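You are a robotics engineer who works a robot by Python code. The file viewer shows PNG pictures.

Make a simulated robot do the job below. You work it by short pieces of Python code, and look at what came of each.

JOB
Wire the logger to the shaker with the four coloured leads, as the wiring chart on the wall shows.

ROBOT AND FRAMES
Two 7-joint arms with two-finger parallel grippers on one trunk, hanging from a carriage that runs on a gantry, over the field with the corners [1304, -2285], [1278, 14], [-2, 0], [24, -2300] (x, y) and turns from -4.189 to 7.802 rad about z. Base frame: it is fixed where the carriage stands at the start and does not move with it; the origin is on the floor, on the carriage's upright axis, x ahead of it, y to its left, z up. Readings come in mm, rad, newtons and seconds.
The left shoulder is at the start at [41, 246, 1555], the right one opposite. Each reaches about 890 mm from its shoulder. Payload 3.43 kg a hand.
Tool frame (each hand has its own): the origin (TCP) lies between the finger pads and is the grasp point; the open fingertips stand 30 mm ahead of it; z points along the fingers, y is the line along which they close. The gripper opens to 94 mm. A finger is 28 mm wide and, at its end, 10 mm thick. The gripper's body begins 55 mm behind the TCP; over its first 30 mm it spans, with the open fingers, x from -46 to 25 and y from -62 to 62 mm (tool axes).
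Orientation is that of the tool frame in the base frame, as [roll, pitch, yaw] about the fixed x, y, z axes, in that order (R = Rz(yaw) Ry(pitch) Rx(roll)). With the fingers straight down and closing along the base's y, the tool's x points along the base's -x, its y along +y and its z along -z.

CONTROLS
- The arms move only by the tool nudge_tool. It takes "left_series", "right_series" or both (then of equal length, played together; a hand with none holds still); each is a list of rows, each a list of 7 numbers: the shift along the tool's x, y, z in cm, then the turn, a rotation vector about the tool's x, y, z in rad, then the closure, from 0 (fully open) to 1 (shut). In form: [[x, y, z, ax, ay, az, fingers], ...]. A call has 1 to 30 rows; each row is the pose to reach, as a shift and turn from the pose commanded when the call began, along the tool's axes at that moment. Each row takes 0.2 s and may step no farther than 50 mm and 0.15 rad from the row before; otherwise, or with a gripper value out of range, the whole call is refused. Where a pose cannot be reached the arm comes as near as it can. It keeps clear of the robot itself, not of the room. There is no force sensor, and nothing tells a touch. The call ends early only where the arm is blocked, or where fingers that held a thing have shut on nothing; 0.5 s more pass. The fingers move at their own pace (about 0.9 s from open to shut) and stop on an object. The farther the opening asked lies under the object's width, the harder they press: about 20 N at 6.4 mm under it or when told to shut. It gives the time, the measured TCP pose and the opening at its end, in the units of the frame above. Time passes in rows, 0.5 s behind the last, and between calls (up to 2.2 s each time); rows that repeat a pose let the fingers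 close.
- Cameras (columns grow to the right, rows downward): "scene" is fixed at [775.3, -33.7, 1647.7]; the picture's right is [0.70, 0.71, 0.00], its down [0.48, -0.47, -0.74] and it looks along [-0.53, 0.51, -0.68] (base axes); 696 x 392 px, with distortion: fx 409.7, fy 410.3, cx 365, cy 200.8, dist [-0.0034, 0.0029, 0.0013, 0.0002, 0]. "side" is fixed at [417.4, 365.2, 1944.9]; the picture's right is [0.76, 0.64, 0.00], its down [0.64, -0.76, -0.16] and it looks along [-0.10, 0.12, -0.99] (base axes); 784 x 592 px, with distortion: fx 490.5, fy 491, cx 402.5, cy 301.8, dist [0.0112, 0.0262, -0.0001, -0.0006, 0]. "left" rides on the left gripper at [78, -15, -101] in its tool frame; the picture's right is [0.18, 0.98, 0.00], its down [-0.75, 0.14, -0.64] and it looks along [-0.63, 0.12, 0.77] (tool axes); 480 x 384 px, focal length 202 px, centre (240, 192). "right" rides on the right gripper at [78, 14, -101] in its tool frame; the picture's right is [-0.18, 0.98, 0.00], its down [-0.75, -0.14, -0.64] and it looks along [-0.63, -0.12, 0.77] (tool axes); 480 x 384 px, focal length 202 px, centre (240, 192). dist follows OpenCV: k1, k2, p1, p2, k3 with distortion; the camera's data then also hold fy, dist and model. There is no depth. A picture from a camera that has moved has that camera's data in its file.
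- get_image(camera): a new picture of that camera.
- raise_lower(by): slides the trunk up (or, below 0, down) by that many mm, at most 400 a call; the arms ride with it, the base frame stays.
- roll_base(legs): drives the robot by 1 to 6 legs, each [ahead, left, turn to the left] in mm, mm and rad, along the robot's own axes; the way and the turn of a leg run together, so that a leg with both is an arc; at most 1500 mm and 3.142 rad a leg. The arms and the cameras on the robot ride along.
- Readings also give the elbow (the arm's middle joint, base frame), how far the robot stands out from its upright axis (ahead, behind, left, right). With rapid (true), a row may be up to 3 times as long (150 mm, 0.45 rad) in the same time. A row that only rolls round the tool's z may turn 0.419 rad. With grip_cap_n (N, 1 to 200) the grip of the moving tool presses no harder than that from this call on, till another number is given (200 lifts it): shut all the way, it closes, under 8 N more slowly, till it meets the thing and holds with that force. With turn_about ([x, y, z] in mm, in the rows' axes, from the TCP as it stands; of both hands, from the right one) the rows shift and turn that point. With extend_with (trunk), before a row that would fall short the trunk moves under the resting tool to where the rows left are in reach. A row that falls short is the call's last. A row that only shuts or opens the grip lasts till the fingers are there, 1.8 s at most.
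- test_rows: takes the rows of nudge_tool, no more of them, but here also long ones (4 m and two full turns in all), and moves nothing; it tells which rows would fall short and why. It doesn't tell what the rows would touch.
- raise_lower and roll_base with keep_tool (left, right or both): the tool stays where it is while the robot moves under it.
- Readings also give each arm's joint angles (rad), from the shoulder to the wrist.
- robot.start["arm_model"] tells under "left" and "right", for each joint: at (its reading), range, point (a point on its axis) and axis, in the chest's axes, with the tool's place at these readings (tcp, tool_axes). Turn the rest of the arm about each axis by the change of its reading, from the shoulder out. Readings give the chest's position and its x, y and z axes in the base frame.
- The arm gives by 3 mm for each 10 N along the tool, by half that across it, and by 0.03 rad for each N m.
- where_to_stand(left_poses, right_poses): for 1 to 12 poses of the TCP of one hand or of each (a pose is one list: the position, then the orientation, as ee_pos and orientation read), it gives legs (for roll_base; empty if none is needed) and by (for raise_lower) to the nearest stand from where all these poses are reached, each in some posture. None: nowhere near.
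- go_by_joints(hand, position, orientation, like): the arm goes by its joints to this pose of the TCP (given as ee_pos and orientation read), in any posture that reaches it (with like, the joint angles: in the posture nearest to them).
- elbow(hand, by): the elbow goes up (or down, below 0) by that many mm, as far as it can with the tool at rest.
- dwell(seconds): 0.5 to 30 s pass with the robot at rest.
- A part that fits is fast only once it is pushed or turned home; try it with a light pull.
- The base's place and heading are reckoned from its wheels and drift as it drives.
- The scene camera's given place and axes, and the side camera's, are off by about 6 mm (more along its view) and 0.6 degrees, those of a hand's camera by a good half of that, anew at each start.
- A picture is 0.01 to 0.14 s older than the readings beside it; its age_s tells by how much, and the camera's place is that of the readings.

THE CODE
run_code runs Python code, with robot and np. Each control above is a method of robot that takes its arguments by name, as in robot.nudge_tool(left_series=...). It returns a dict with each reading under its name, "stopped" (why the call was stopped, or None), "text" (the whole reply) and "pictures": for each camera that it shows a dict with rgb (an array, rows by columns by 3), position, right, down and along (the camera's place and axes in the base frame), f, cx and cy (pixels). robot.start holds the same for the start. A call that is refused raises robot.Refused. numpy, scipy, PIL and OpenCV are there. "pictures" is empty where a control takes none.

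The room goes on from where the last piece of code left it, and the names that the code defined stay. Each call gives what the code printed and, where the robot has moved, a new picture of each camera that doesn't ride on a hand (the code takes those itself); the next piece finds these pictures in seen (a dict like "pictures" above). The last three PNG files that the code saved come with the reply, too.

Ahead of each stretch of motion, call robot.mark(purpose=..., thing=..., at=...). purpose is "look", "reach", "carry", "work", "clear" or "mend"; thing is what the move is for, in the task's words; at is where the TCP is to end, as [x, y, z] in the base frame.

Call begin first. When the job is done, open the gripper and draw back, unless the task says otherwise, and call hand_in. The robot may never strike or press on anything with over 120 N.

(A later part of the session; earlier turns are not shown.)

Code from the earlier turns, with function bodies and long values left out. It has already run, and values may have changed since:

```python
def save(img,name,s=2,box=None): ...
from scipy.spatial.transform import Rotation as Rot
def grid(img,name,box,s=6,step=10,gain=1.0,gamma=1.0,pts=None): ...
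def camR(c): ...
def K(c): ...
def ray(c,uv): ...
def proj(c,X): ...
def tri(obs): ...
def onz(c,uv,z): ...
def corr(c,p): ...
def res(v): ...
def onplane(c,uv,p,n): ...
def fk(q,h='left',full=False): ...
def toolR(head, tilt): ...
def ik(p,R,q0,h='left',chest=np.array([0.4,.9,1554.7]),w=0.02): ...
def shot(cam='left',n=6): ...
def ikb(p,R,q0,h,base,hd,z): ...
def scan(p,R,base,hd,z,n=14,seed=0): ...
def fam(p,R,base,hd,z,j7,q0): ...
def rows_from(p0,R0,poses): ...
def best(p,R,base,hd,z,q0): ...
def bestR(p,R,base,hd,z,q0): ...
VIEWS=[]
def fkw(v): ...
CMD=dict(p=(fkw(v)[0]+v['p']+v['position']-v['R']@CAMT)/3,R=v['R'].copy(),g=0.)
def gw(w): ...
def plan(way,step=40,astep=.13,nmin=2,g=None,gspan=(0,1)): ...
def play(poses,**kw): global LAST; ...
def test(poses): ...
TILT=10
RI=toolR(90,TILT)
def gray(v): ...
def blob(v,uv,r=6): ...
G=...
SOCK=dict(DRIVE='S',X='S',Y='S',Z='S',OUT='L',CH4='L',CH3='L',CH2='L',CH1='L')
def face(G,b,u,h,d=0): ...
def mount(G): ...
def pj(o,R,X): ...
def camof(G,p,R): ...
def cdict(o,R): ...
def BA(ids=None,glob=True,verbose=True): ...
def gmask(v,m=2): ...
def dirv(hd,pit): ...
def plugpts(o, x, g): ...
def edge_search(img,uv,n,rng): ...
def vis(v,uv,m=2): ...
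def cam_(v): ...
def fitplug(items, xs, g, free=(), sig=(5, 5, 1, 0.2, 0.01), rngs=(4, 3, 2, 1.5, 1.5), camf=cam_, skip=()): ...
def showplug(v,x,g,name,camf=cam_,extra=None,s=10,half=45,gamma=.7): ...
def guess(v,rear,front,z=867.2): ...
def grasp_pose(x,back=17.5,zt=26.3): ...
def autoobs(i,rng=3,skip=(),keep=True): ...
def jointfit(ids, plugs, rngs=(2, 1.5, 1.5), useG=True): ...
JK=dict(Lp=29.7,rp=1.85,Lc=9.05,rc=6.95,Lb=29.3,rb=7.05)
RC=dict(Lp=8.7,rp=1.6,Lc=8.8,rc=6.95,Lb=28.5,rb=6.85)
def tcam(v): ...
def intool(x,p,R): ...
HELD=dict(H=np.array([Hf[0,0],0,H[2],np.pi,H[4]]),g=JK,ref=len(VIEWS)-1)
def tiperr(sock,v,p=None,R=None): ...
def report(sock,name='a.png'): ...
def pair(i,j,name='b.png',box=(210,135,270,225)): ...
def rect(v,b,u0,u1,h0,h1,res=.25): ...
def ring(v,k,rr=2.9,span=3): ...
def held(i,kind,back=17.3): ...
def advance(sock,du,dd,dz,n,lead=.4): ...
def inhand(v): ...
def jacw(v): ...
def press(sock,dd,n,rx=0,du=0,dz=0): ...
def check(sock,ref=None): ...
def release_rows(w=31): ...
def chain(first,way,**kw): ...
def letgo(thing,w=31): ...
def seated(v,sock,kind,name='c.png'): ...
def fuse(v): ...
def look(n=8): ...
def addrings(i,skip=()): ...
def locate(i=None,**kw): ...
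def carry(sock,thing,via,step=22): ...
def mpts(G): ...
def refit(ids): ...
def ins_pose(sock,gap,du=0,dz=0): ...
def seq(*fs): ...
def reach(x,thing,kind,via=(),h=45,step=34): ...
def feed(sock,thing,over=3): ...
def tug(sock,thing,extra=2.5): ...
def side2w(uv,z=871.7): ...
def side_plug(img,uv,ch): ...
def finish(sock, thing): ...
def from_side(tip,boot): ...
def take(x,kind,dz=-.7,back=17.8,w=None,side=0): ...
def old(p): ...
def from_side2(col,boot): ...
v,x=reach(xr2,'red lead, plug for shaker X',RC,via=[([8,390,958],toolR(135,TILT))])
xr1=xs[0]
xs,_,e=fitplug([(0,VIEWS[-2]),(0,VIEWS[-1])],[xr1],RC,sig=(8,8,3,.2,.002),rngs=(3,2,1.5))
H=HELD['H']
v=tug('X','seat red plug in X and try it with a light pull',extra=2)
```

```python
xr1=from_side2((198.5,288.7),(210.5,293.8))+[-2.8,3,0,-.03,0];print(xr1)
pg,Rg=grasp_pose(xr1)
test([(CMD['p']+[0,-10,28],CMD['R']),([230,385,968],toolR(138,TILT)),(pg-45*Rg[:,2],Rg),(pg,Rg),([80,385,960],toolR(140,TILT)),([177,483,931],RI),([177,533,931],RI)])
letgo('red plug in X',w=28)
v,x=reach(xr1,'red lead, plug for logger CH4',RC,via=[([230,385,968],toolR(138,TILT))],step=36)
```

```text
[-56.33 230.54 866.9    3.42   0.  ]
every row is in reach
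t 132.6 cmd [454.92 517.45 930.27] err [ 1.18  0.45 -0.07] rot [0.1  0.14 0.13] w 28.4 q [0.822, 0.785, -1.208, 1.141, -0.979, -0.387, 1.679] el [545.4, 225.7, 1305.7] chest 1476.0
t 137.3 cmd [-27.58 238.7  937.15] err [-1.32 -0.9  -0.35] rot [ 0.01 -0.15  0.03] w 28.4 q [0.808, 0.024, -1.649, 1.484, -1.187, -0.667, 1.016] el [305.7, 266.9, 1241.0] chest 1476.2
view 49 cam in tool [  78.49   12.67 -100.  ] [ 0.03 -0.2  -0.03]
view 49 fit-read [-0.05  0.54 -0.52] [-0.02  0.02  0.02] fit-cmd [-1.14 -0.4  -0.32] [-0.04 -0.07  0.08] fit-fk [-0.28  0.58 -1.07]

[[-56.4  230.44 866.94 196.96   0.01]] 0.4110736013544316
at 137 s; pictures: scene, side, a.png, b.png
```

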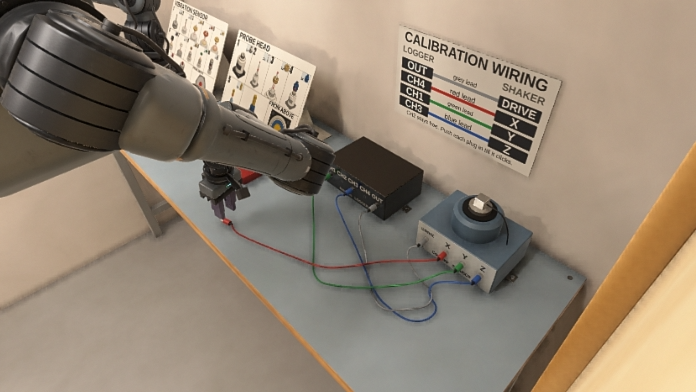

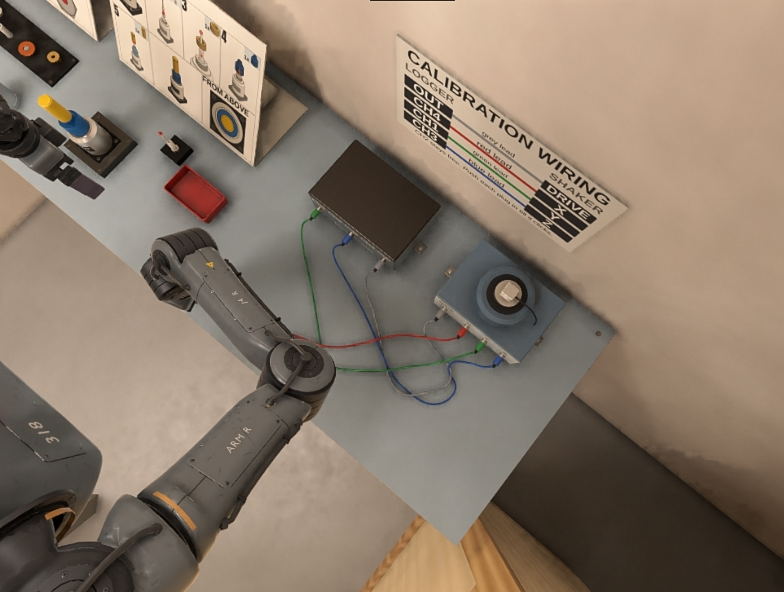

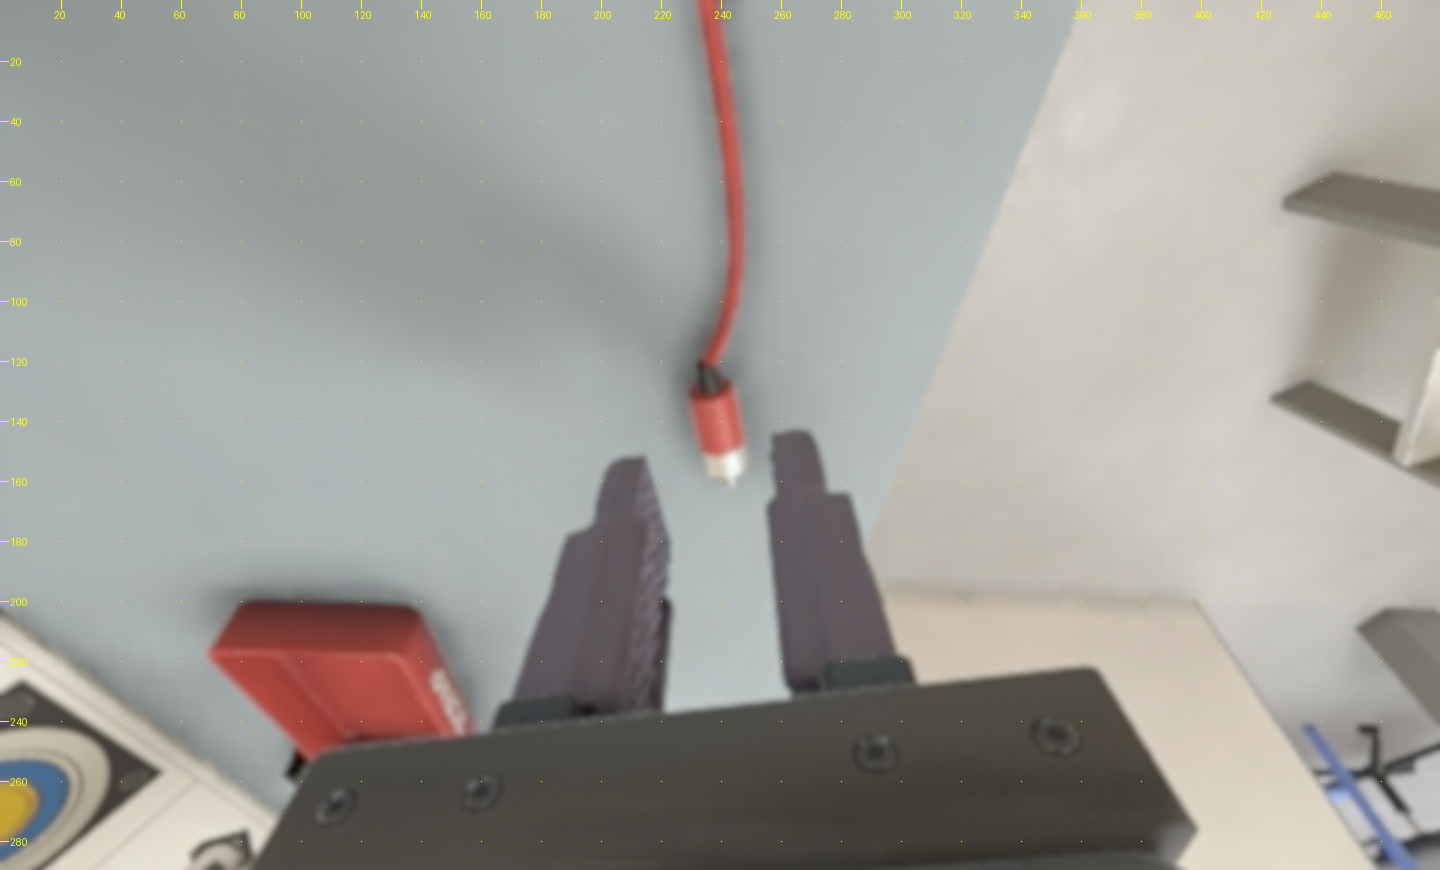

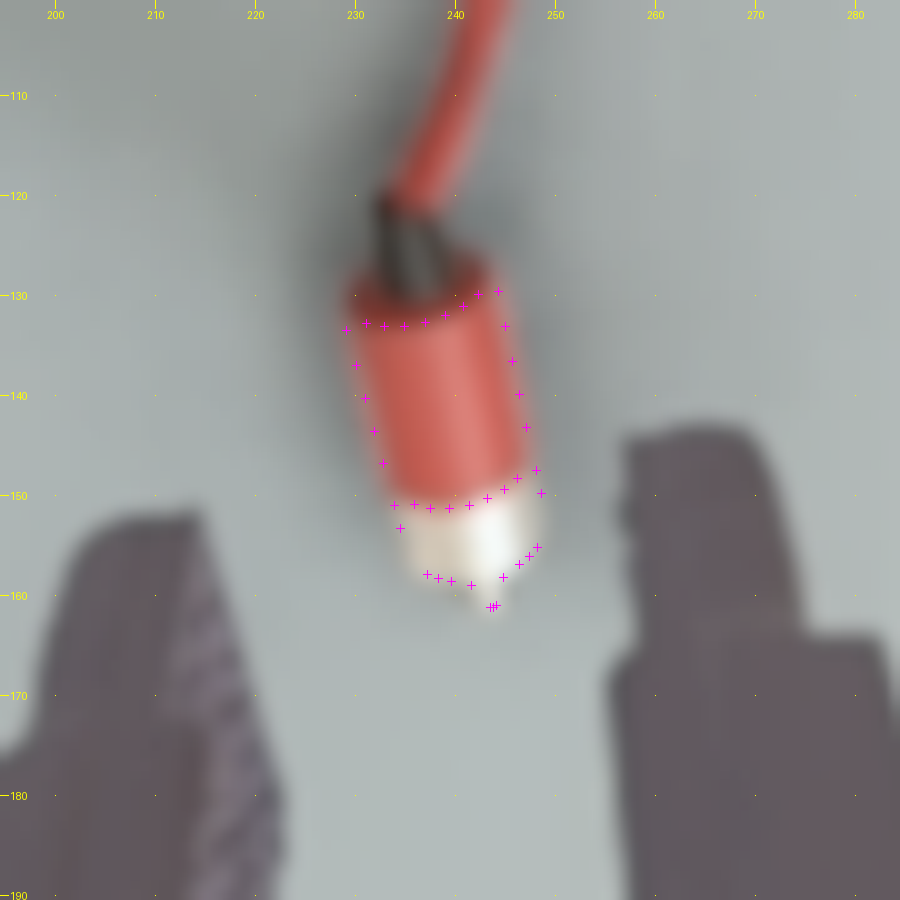

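```python
v=take(x,RC)
H=HELD['H'];assert 12.5<v['w']<14.5 and -20.5<H[0]<-15.5 and H[2]<30.3
v=carry('CH4','red lead plug to logger CH4',[(CMD['p']+[3,8,30],toolR(193,TILT)),([85,365,958],toolR(135,TILT)),([160,448,946],toolR(96,TILT))],step=30)
```

```text
t 139.3 cmd [-34.43 237.15 892.46] err [ 0.73  1.35 -1.06] rot [-0.09 -0.   -0.14] w 13.7 q [0.78, -0.012, -1.724, 1.34, -1.037, -0.627, 0.878] el [292.7, 257.5, 1230.7] chest 1475.8
view 50 cam in tool [  75.83   14.37 -102.04] [ 0.03 -0.02  0.05]
view 50 fit-read [-0.35  0.06  0.04] [-0.   -0.02  0.  ] fit-cmd [ 0.05  0.79 -0.01] [-0.1  -0.07 -0.14] fit-fk [-0.03  0.67 -0.96]

held [-17.65   0.    29.   180.01   9.97] y -0.3003133714238294 0.13835064903876715
t 144.0 cmd [177.66 501.46 930.28] err [ 2.04 -0.06  1.42] rot [-0.05  0.09  0.04] w 13.6 q [0.806, 0.312, -1.189, 1.152, -1.107, -0.768, 2.032] el [407.5, 273.5, 1255.7] chest 1475.8
view 51 cam in tool [  77.75   15.26 -100.56] [-0.07 -0.11  0.02]
ring CH2 [-164.34   41.77] 15.2
view 51 fit-read [-0.92  1.25 -1.08] [-0.02 -0.06 -0.07] fit-cmd [0.76 1.16 0.02] [-0.1   0.06 -0.05] fit-fk [-0.57  1.28 -0.76]
CH2 [-0.3  0. ] SflbSfrb [-0.1  0.2  0.1 -0.1  0.3] SfltSfrt [-0.1  0.1 -0.1  0.1 -0. ] SflbSflt [-0.2 -0.3 -0.3 -0.3 -0.2] LflbLfrb [-0.1 -0.2 -0.  -0.1 -0.3] LflbLflt [ 0.1  0.  -0.1 -0.1 -0.2] LfrbLfrt [0.5 0.6 0.6 0.7 1. ] 
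tip-socket (u,depth,z), angles: vision [ 0.77 -7.89 -0.03] [ 0.05 -0.1 ]  fk [ 1.26 -9.19  0.7 ] [-0.02 -0.14]  cmd [ 0. -9.  0.] [-0. -0.]
slip [-0.84  0.78] 0.32
chest [  82.   -17.  1475.8] [0. 0. 1.]
at 144 s; pictures: scene, side, a.png, b.png
```

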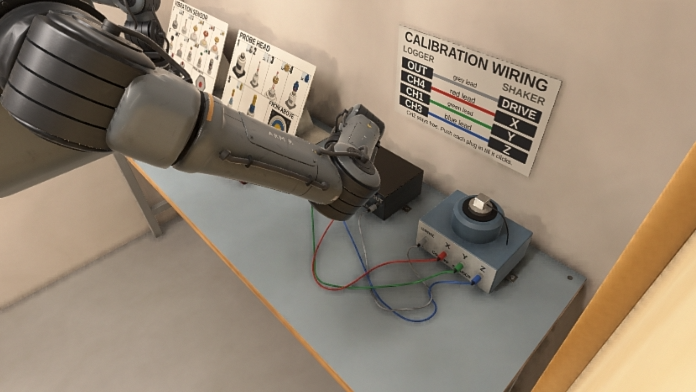

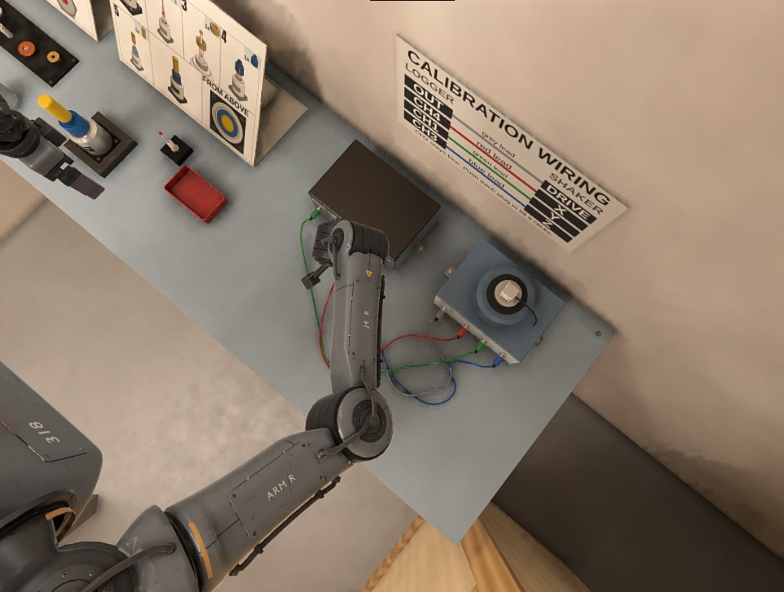

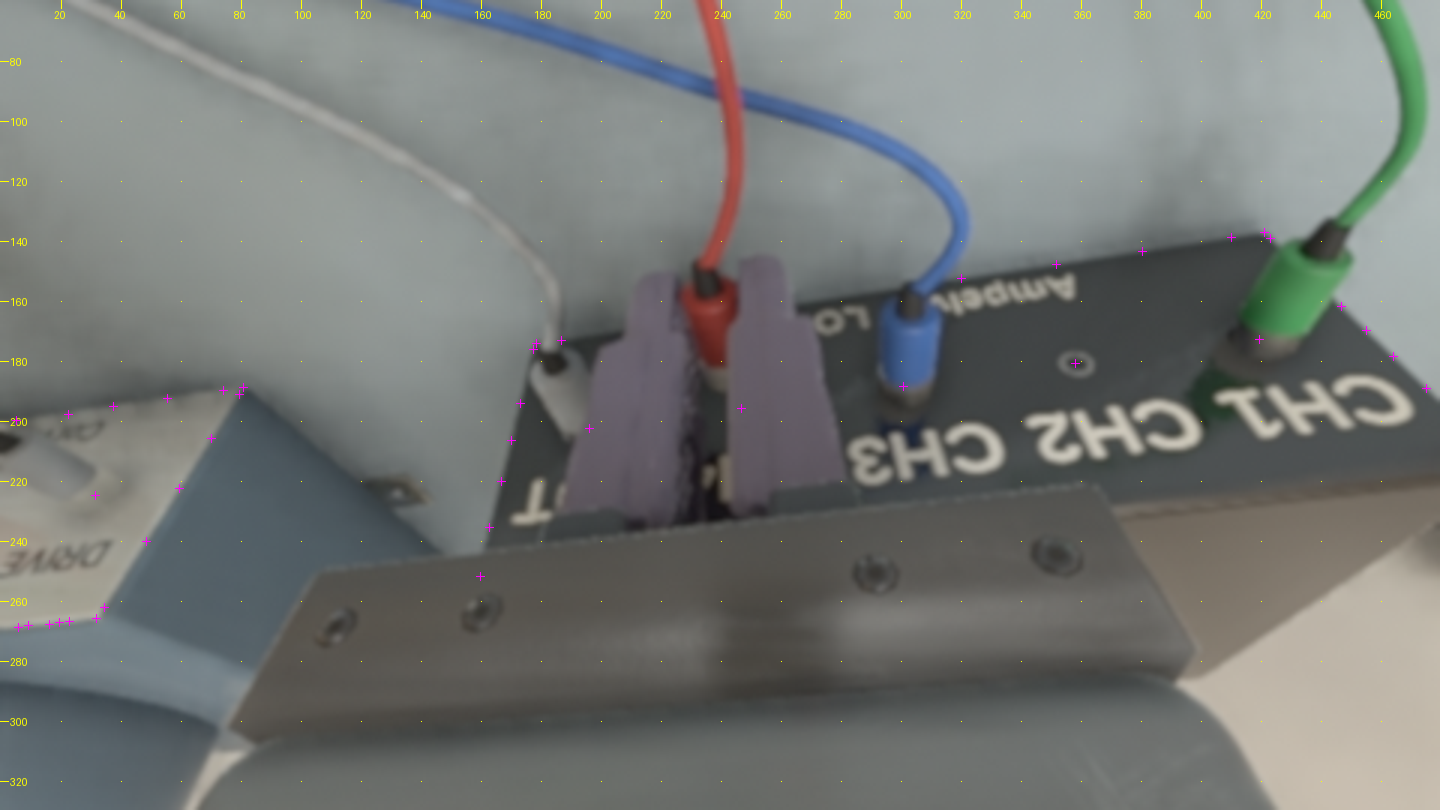

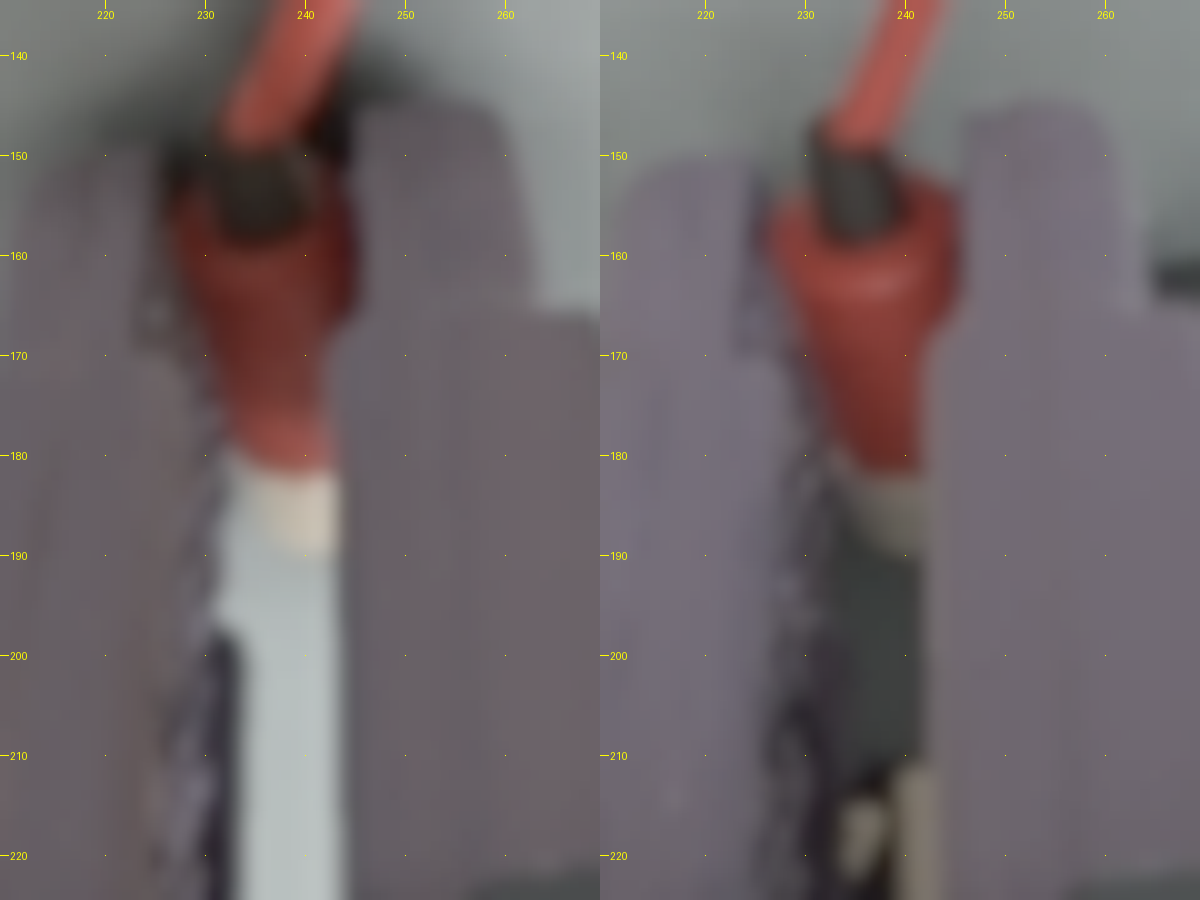

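```python
v=feed('CH4','push red plug into logger CH4',over=4)
v=finish('CH4','')
```

```text
t 145.9 cmd [176.6  523.2  930.39] err [ 0.6  -4.1  -0.29] rot [-0.41 -0.09  0.12] w 13.6 q [0.836, 0.272, -1.187, 1.059, -1.087, -0.745, 1.979] el [388.1, 279.9, 1259.3] chest 1474.6
view 52 cam in tool [  77.79   14.92 -100.72] [ 0.   -0.09 -0.01]
ring CH2 [-164.55   41.43] 15.5
view 52 fit-read [-0.45  0.19 -0.17] [-0.01 -0.14 -0.09] fit-cmd [ 0.34 -3.85 -0.63] [-0.45 -0.23  0.01] fit-fk [-0.64  0.12 -0.01]
CH2 [-0.3  0.2] SflbSfrb [0.3 0.1 0.2 0.3 0.1] SflbSflt [-0.3 -0.3 -0.4 -0.3 -0.4] LflbLfrb [ 0.  -0.  -0.1 -0.1 -0.7] LflbLflt [ 0.3 -0.2  0.1  0.   0. ] LfrbLfrt [0.1 0.5 0.7 0.5 0.8] 
tip-socket (u,depth,z), angles: vision [-0.39  8.84 -0.6 ] [-0.01 -0.15]  fk [ 0.14  8.7  -0.6 ] [-0.09 -0.16]  cmd [-0.77 12.89  0.27] [-0.   0.3]
slip [-1.48  0.33] 0.21
chest [  82.3  -17.4 1474.6] [-0.  0.  1.]
trunk tilt [-0.0003, 0.0011, 1.0]
t 146.7 cmd [176.51 529.48 930.41] err [ 0.09 -9.08 -1.01] rot [-1.18 -0.43  0.23] w 13.6 q [0.84, 0.265, -1.189, 1.049, -1.082, -0.749, 1.972] el [387.1, 282.4, 1258.8] chest 1475.4
view 53 cam in tool [  78.62   14.82 -101.25] [-0.08  0.03 -0.09]
ring CH2 [-164.61   41.38] 17.3
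view 53 fit-read [-0.46  0.25 -0.21] [ 0.01 -0.1  -0.13] fit-cmd [ 0.17 -9.18 -0.73] [-1.23 -0.49  0.11] fit-fk [-1.    0.6  -0.69]
CH2 [-0.4  0.2] SflbSfrb [ 0.1  0.2  0.2 -0.   0.1] SflbSflt [-0.3 -0.2 -0.3 -0.3 -0.4] LflbLfrb [ 0.  -0.  -0.1 -0.1 -0.3] LflbLflt [ 0.3 -0.2  0.1  0.1  0. ] LfrbLfrt [0.3 0.5 0.3 0.6 0.9] 
tip-socket (u,depth,z), angles: vision [-0.58  9.86 -0.59] [-0.12  0.02]  fk [0.31 9.27 0.11] [-0.2   0.04]  cmd [-0.77 19.58  0.81] [-0.    1.25]
slip [-1.41  0.62] 0.24
chest [  83.2  -18.8 1475.4] [-0.  0.  1.]
trunk tilt [-0.0007, 0.0024, 1.0]
at 147 s; pictures: scene, side, a.png, b.png
```

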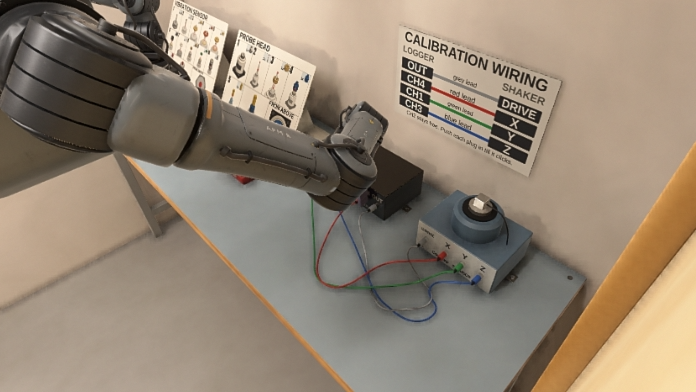

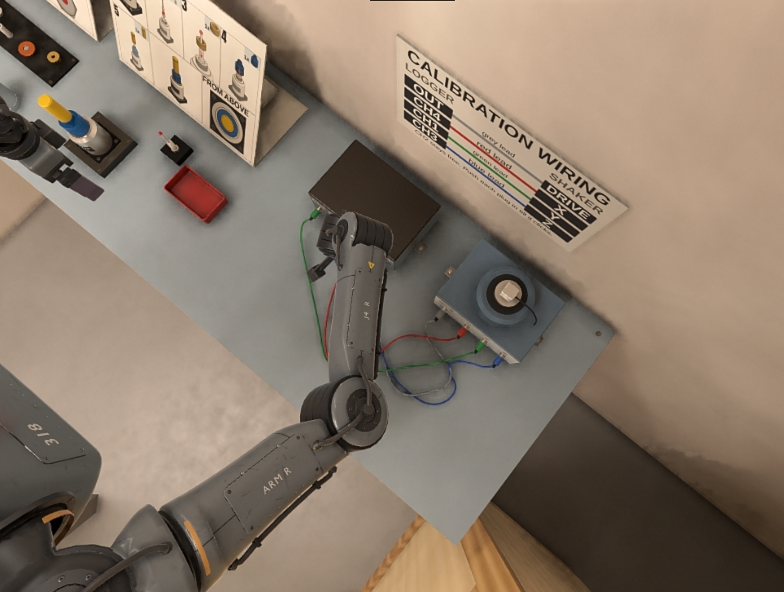

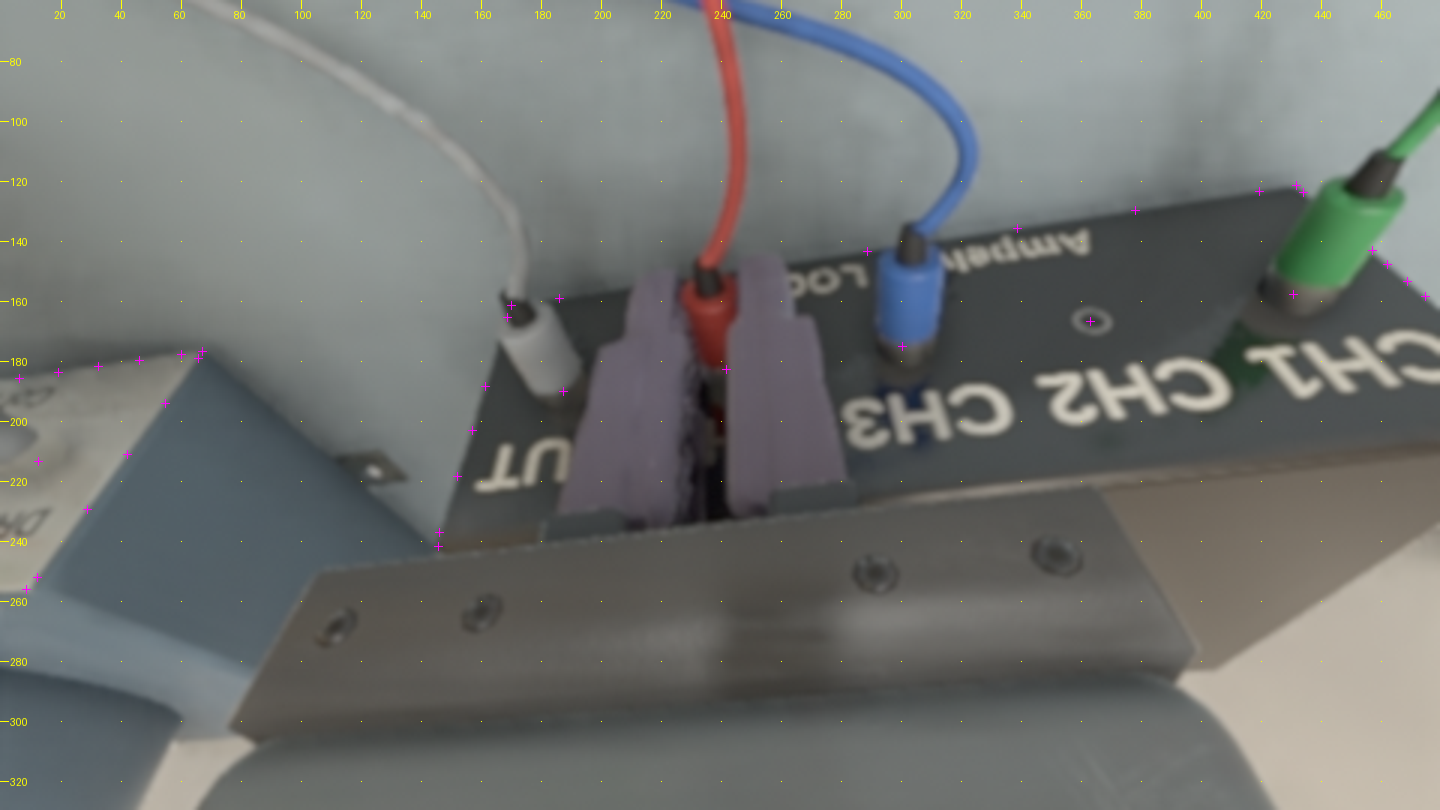

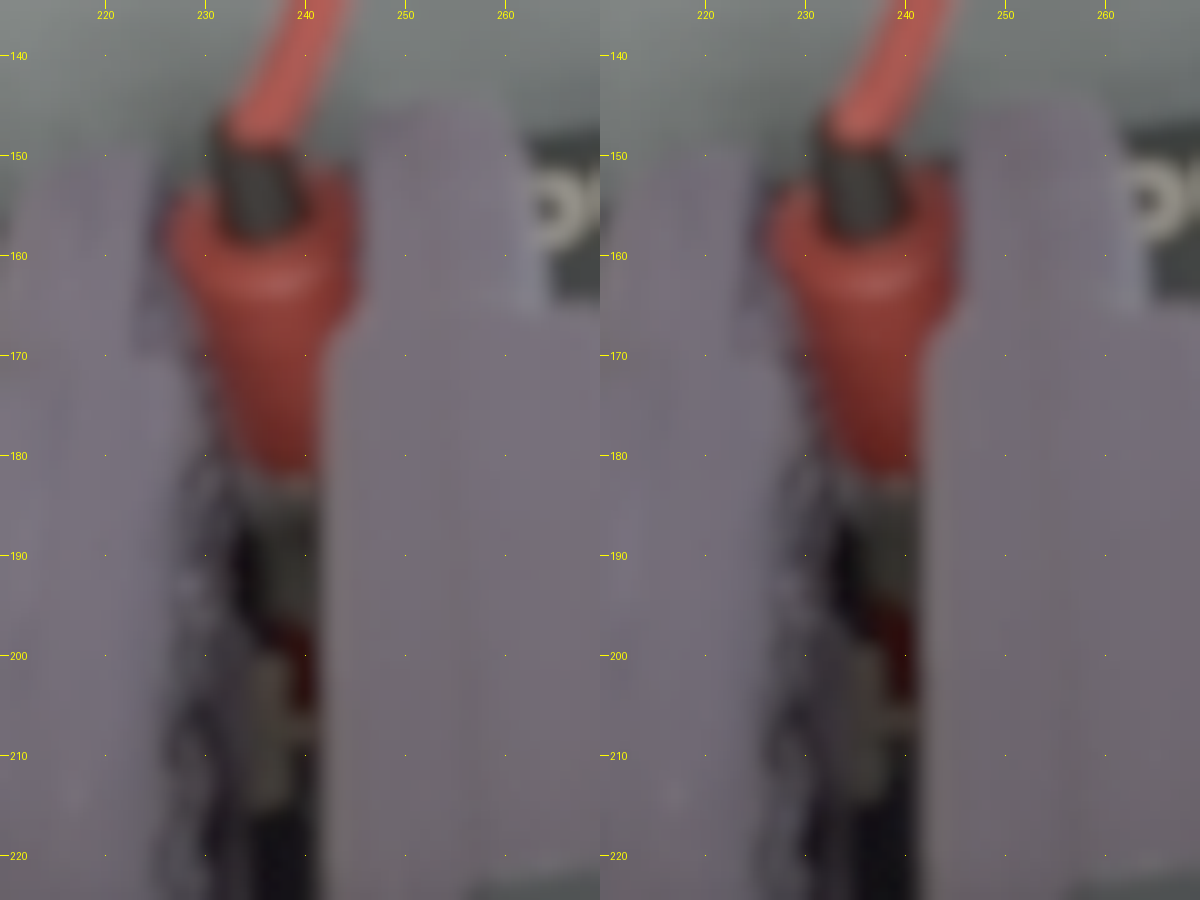

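```python
d0=tiperr('CH4',v)[0][1]
v=tug('CH4','light pull on red plug in CH4',extra=0)
assert tiperr('CH4',v)[0][1]>d0-.6 and v['cax'][2][1]<-.0004
pe=np.array([215,400,1030.]);Re=toolR(90,28)
test([(CMD['p']+[0,-10,30],CMD['R']),(pe,Re)])
robot.mark(purpose='clear',thing='red plug in CH4',at=pe.tolist())
play(chain([(CMD['p'],CMD['R'],gw(28))],[(CMD['p']+[0,-10,30],CMD['R']),(pe,Re)],step=24,g=0,gspan=(.4,1)))
v=look();locate();grid(v['rgb'],'a.png',(0,30,480,260),3,step=20,gamma=.7)
grid(shot('scene')['rgb'],'b.png',(290,20,580,340),4,step=50)
```

```text
t 147.8 cmd [176.71 515.43 930.25] err [-0.11  4.97 -0.75] rot [ 0.39  0.09 -0.25] w 13.6 q [0.829, 0.276, -1.18, 1.066, -1.087, -0.75, 1.983] el [391.9, 279.4, 1259.6] chest 1475.3
view 54 cam in tool [  77.82   13.99 -101.7 ] [-0.05 -0.07 -0.14]
ring CH2 [-164.46   41.38] 17.3
view 54 fit-read [-0.44  0.07 -0.23] [-0.02 -0.16 -0.08] fit-cmd [ 0.17  4.87 -0.36] [ 0.36 -0.06 -0.3 ] fit-fk [-1.16  0.24 -0.86]
CH2 [-0.3  0.1] SflbSfrb [0.2 0.2 0.1 0.1 0.3] SflbSflt [-0.1 -0.3 -0.4 -0.4 -0.4] LflbLfrb [-0.  -0.1 -0.1 -0.2 -0.5] LflbLflt [ 0.3 -0.2  0.1  0.  -0. ] LfrbLfrt [-0.1  0.4  0.6  0.9  0.9] 
tip-socket (u,depth,z), angles: vision [-0.35  9.79 -0.47] [ 0.3  -0.14]  fk [0.74 9.56 0.42] [ 0.29 -0.08]  cmd [-0.77  4.76 -0.3 ] [-0.  -0.5]
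slip [-1.44  0.79] 0.24
chest [  82.2  -16.  1475.3] [ 0. -0.  1.]
trunk tilt [0.0, -0.0007, 1.0] depth change -0.07153221903109142
every row is in reach
t 150.5 cmd [ 215.  400. 1030.] err [ 1.   1.3 -0.9] rot [ 0.25  0.13 -0.17] w 93.4 q [0.705, 0.672, -1.239, 1.984, -1.203, -1.129, 2.464] el [516.0, 217.4, 1264.9] chest 1475.7
view 55 cam in tool [  77.55   16.47 -102.13] [0.08 0.07 0.01]
ring CH2 [-163.92   41.75] 7.0
view 55 fit-read [-2.32  0.22  0.03] [ 0.01  0.06 -0.11] fit-cmd [-0.97  1.7  -0.53] [ 0.14  0.16 -0.29] fit-fk [-2.67  0.04 -0.31]
CH2 [-0.1  0.1] SflbSfrb [-0.3 -0.1  0.2  0.1 -0.3] SfltSfrt [-0.1 -0.2  0.1 -0.   0.4] SfrbSfrt [-0.2 -0.1 -0.  -0.2 -0.1] LflbLfrb [-0.1 -0.1 -0.  -0.  -0. ] LflbLflt [ 0.1 -0.4 -0.  -0.1 -0.2] LfrbLfrt [0.5 0.5 0.8 0.8 0.5]
at 151 s; pictures: scene, side, a.png, b.png
```

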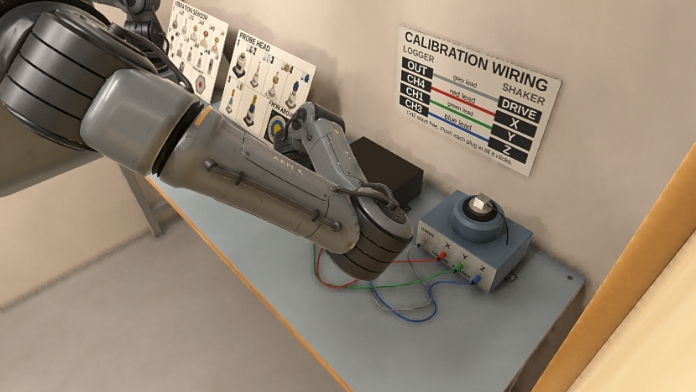

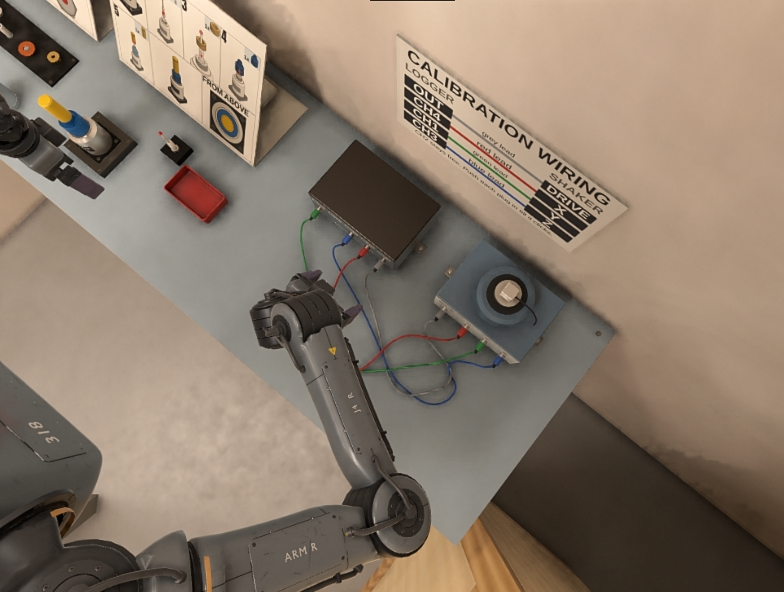

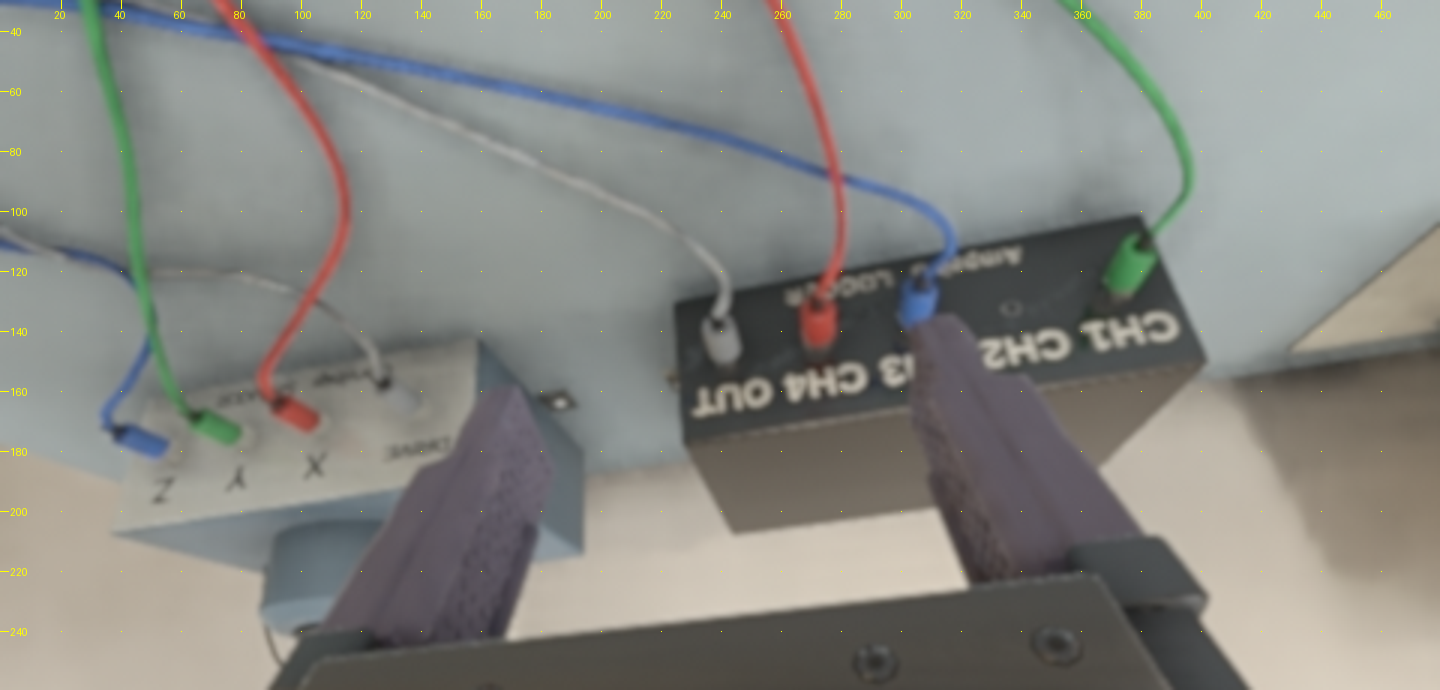

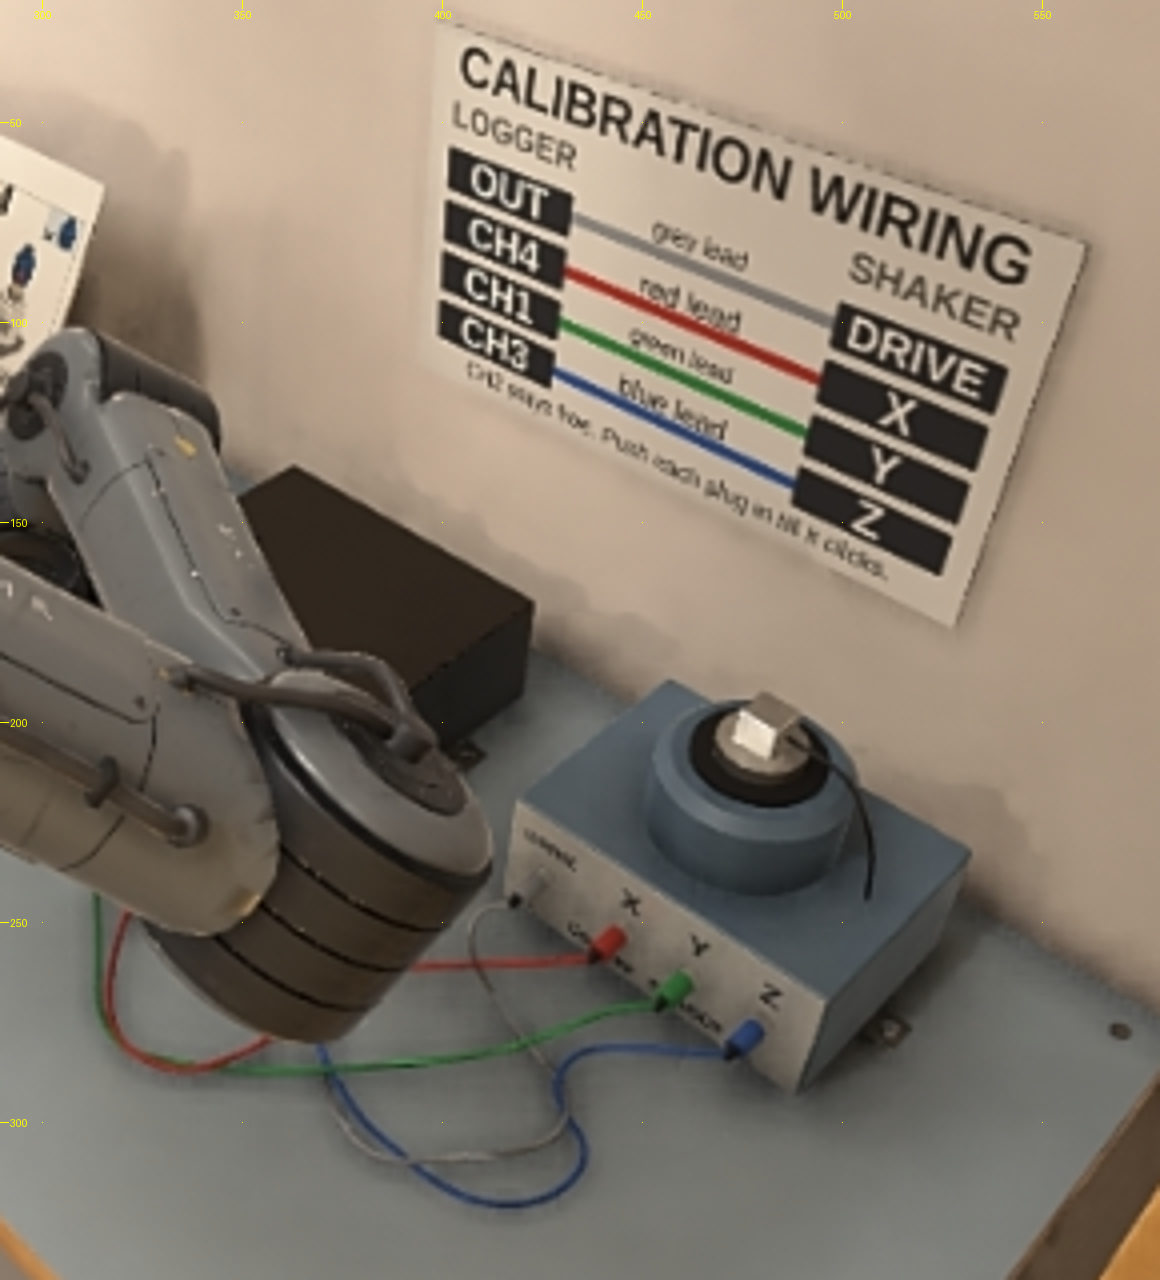

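```python
for s in ('DRIVE','X','Y','Z','OUT','CH4','CH3','CH1'): seated(v,s,JK if s in('DRIVE','OUT') else RC)
grid(shot('side')['rgb'],'c.png',(280,170,540,420),5,step=50,gamma=.8)
```

```text
DRIVE collar-face [-0.11 -1.5  -0.01] 0.37
X collar-face [-0.78 -0.55 -0.03] 0.55
Y collar-face [-1.63 -1.69 -0.02] 0.56
Z collar-face [-1.53 -0.61 -0.03] 0.58
OUT collar-face [-0.3  -5.31 -0.  ] 0.52
CH4 collar-face [-0.21  2.57  0.01] 0.46
CH3 collar-face [-0.87 -4.72  0.01] 0.42
CH1 collar-face [-0.13  1.35  0.02] 0.39
at 151 s; pictures: c.png
```

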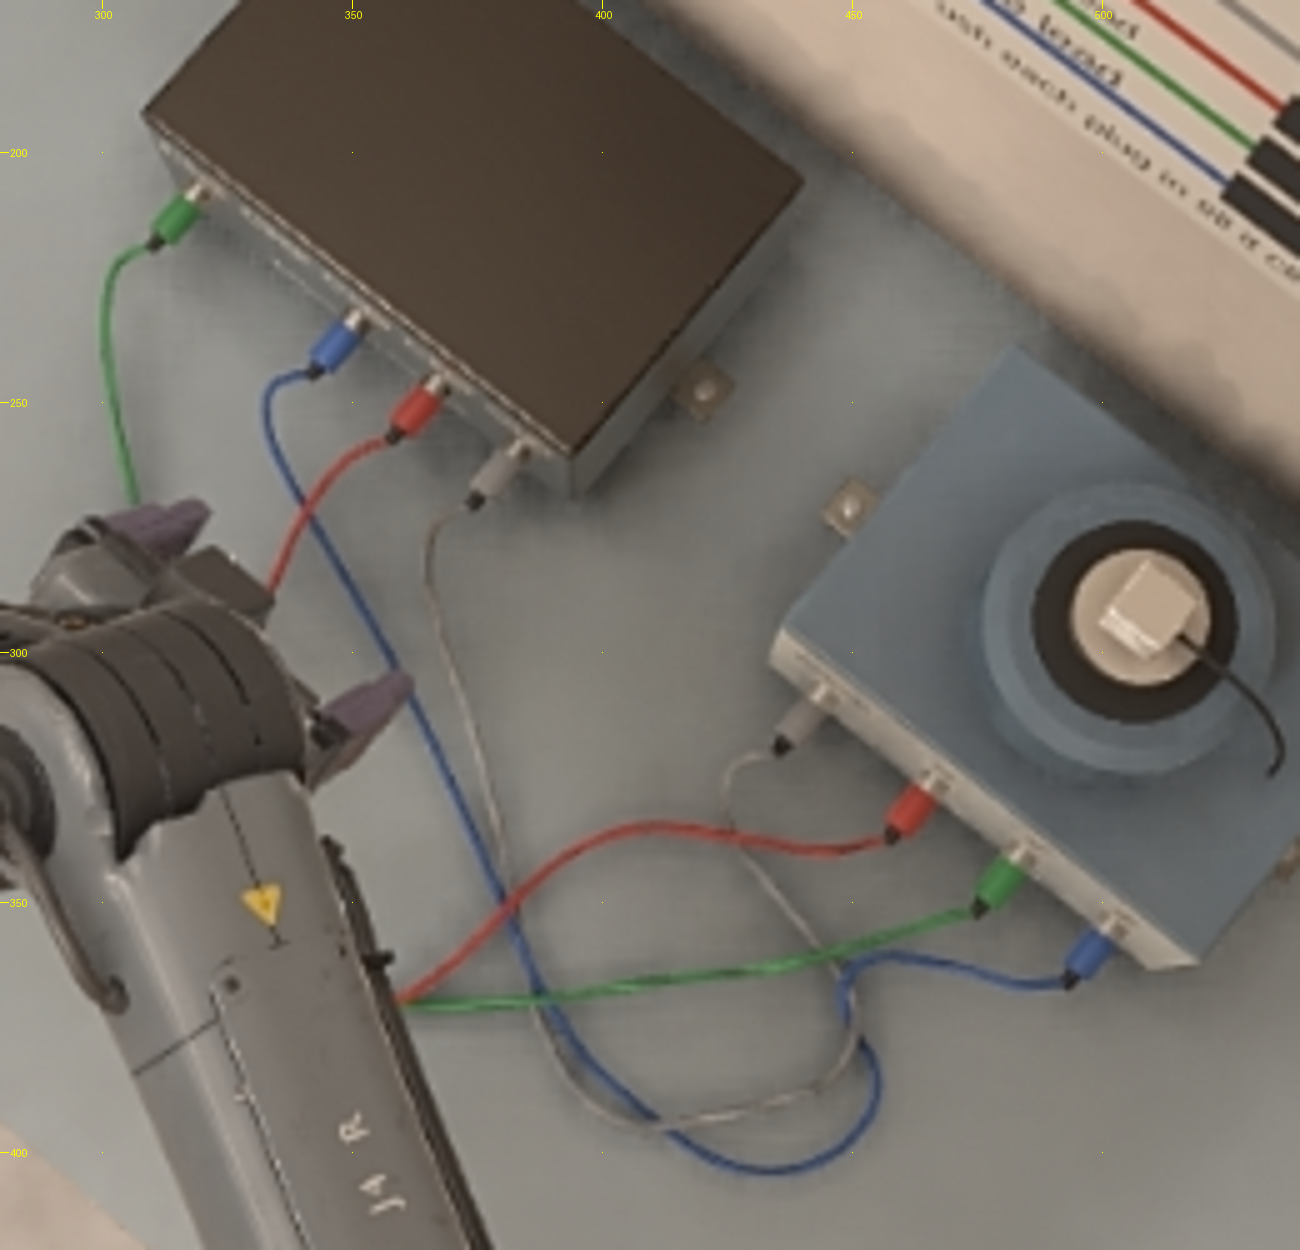

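```python
sd=shot('side',16)
for s,uv in dict(CH1=(310.3,217.7),CH3=(342.3,243.7),CH4=(358.3,256.5),OUT=(374.5,269.7),DRIVE=(435.8,318.6),X=(457.6,336.5),Y=(475.3,351),Z=(493.3,365.7)).items():
    b=blob(sd,uv,3);p=side2w(b,909.6);Rb=Rot.from_euler('z',G[SOCK[s]+'a']).as_matrix();print(s,(Rb.T@(p-mpts(G)[s]))[:2])
o,R=cam_(v);pts=[]
for s in ('OUT','CH4','CH3','CH1'):
    Pn,_,lab=plugpts(o,[*(mpts(G)[s]+[0,1,0]),np.pi/2+G['La'],0],JK if s=='OUT' else RC);pts+=[q for q,l in zip(pj(o,R,Pn),lab) if l in('mid','rear')]
grid(v['rgb'],'a.png',(225,100,395,170),8,gamma=.7,pts=pts[::2])
```

```text
CH1 [  4.02 -33.96]
CH3 [  3.24 -34.  ]
CH4 [  2.9 -33.2]
OUT [  2.42 -33.22]
DRIVE [  0.06 -31.82]
X [ -0.18 -31.1 ]
Y [ -1.12 -31.29]
Z [ -1.53 -30.68]
at 151 s; pictures: a.png
```

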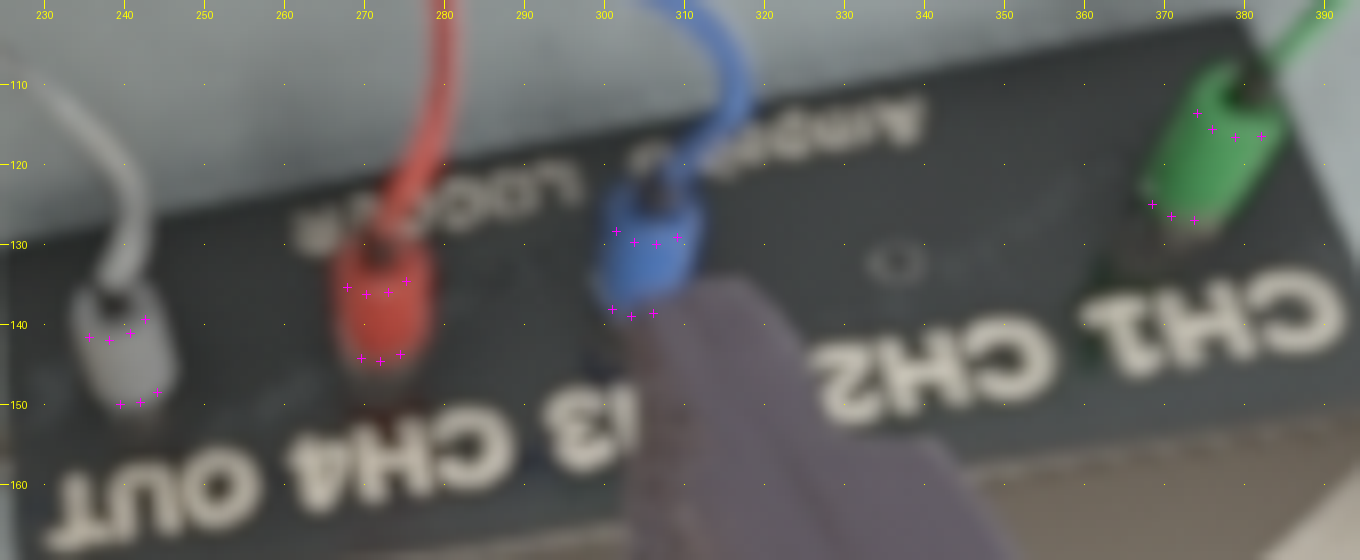

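Request:
hand_in()

```text
Handed in.
```

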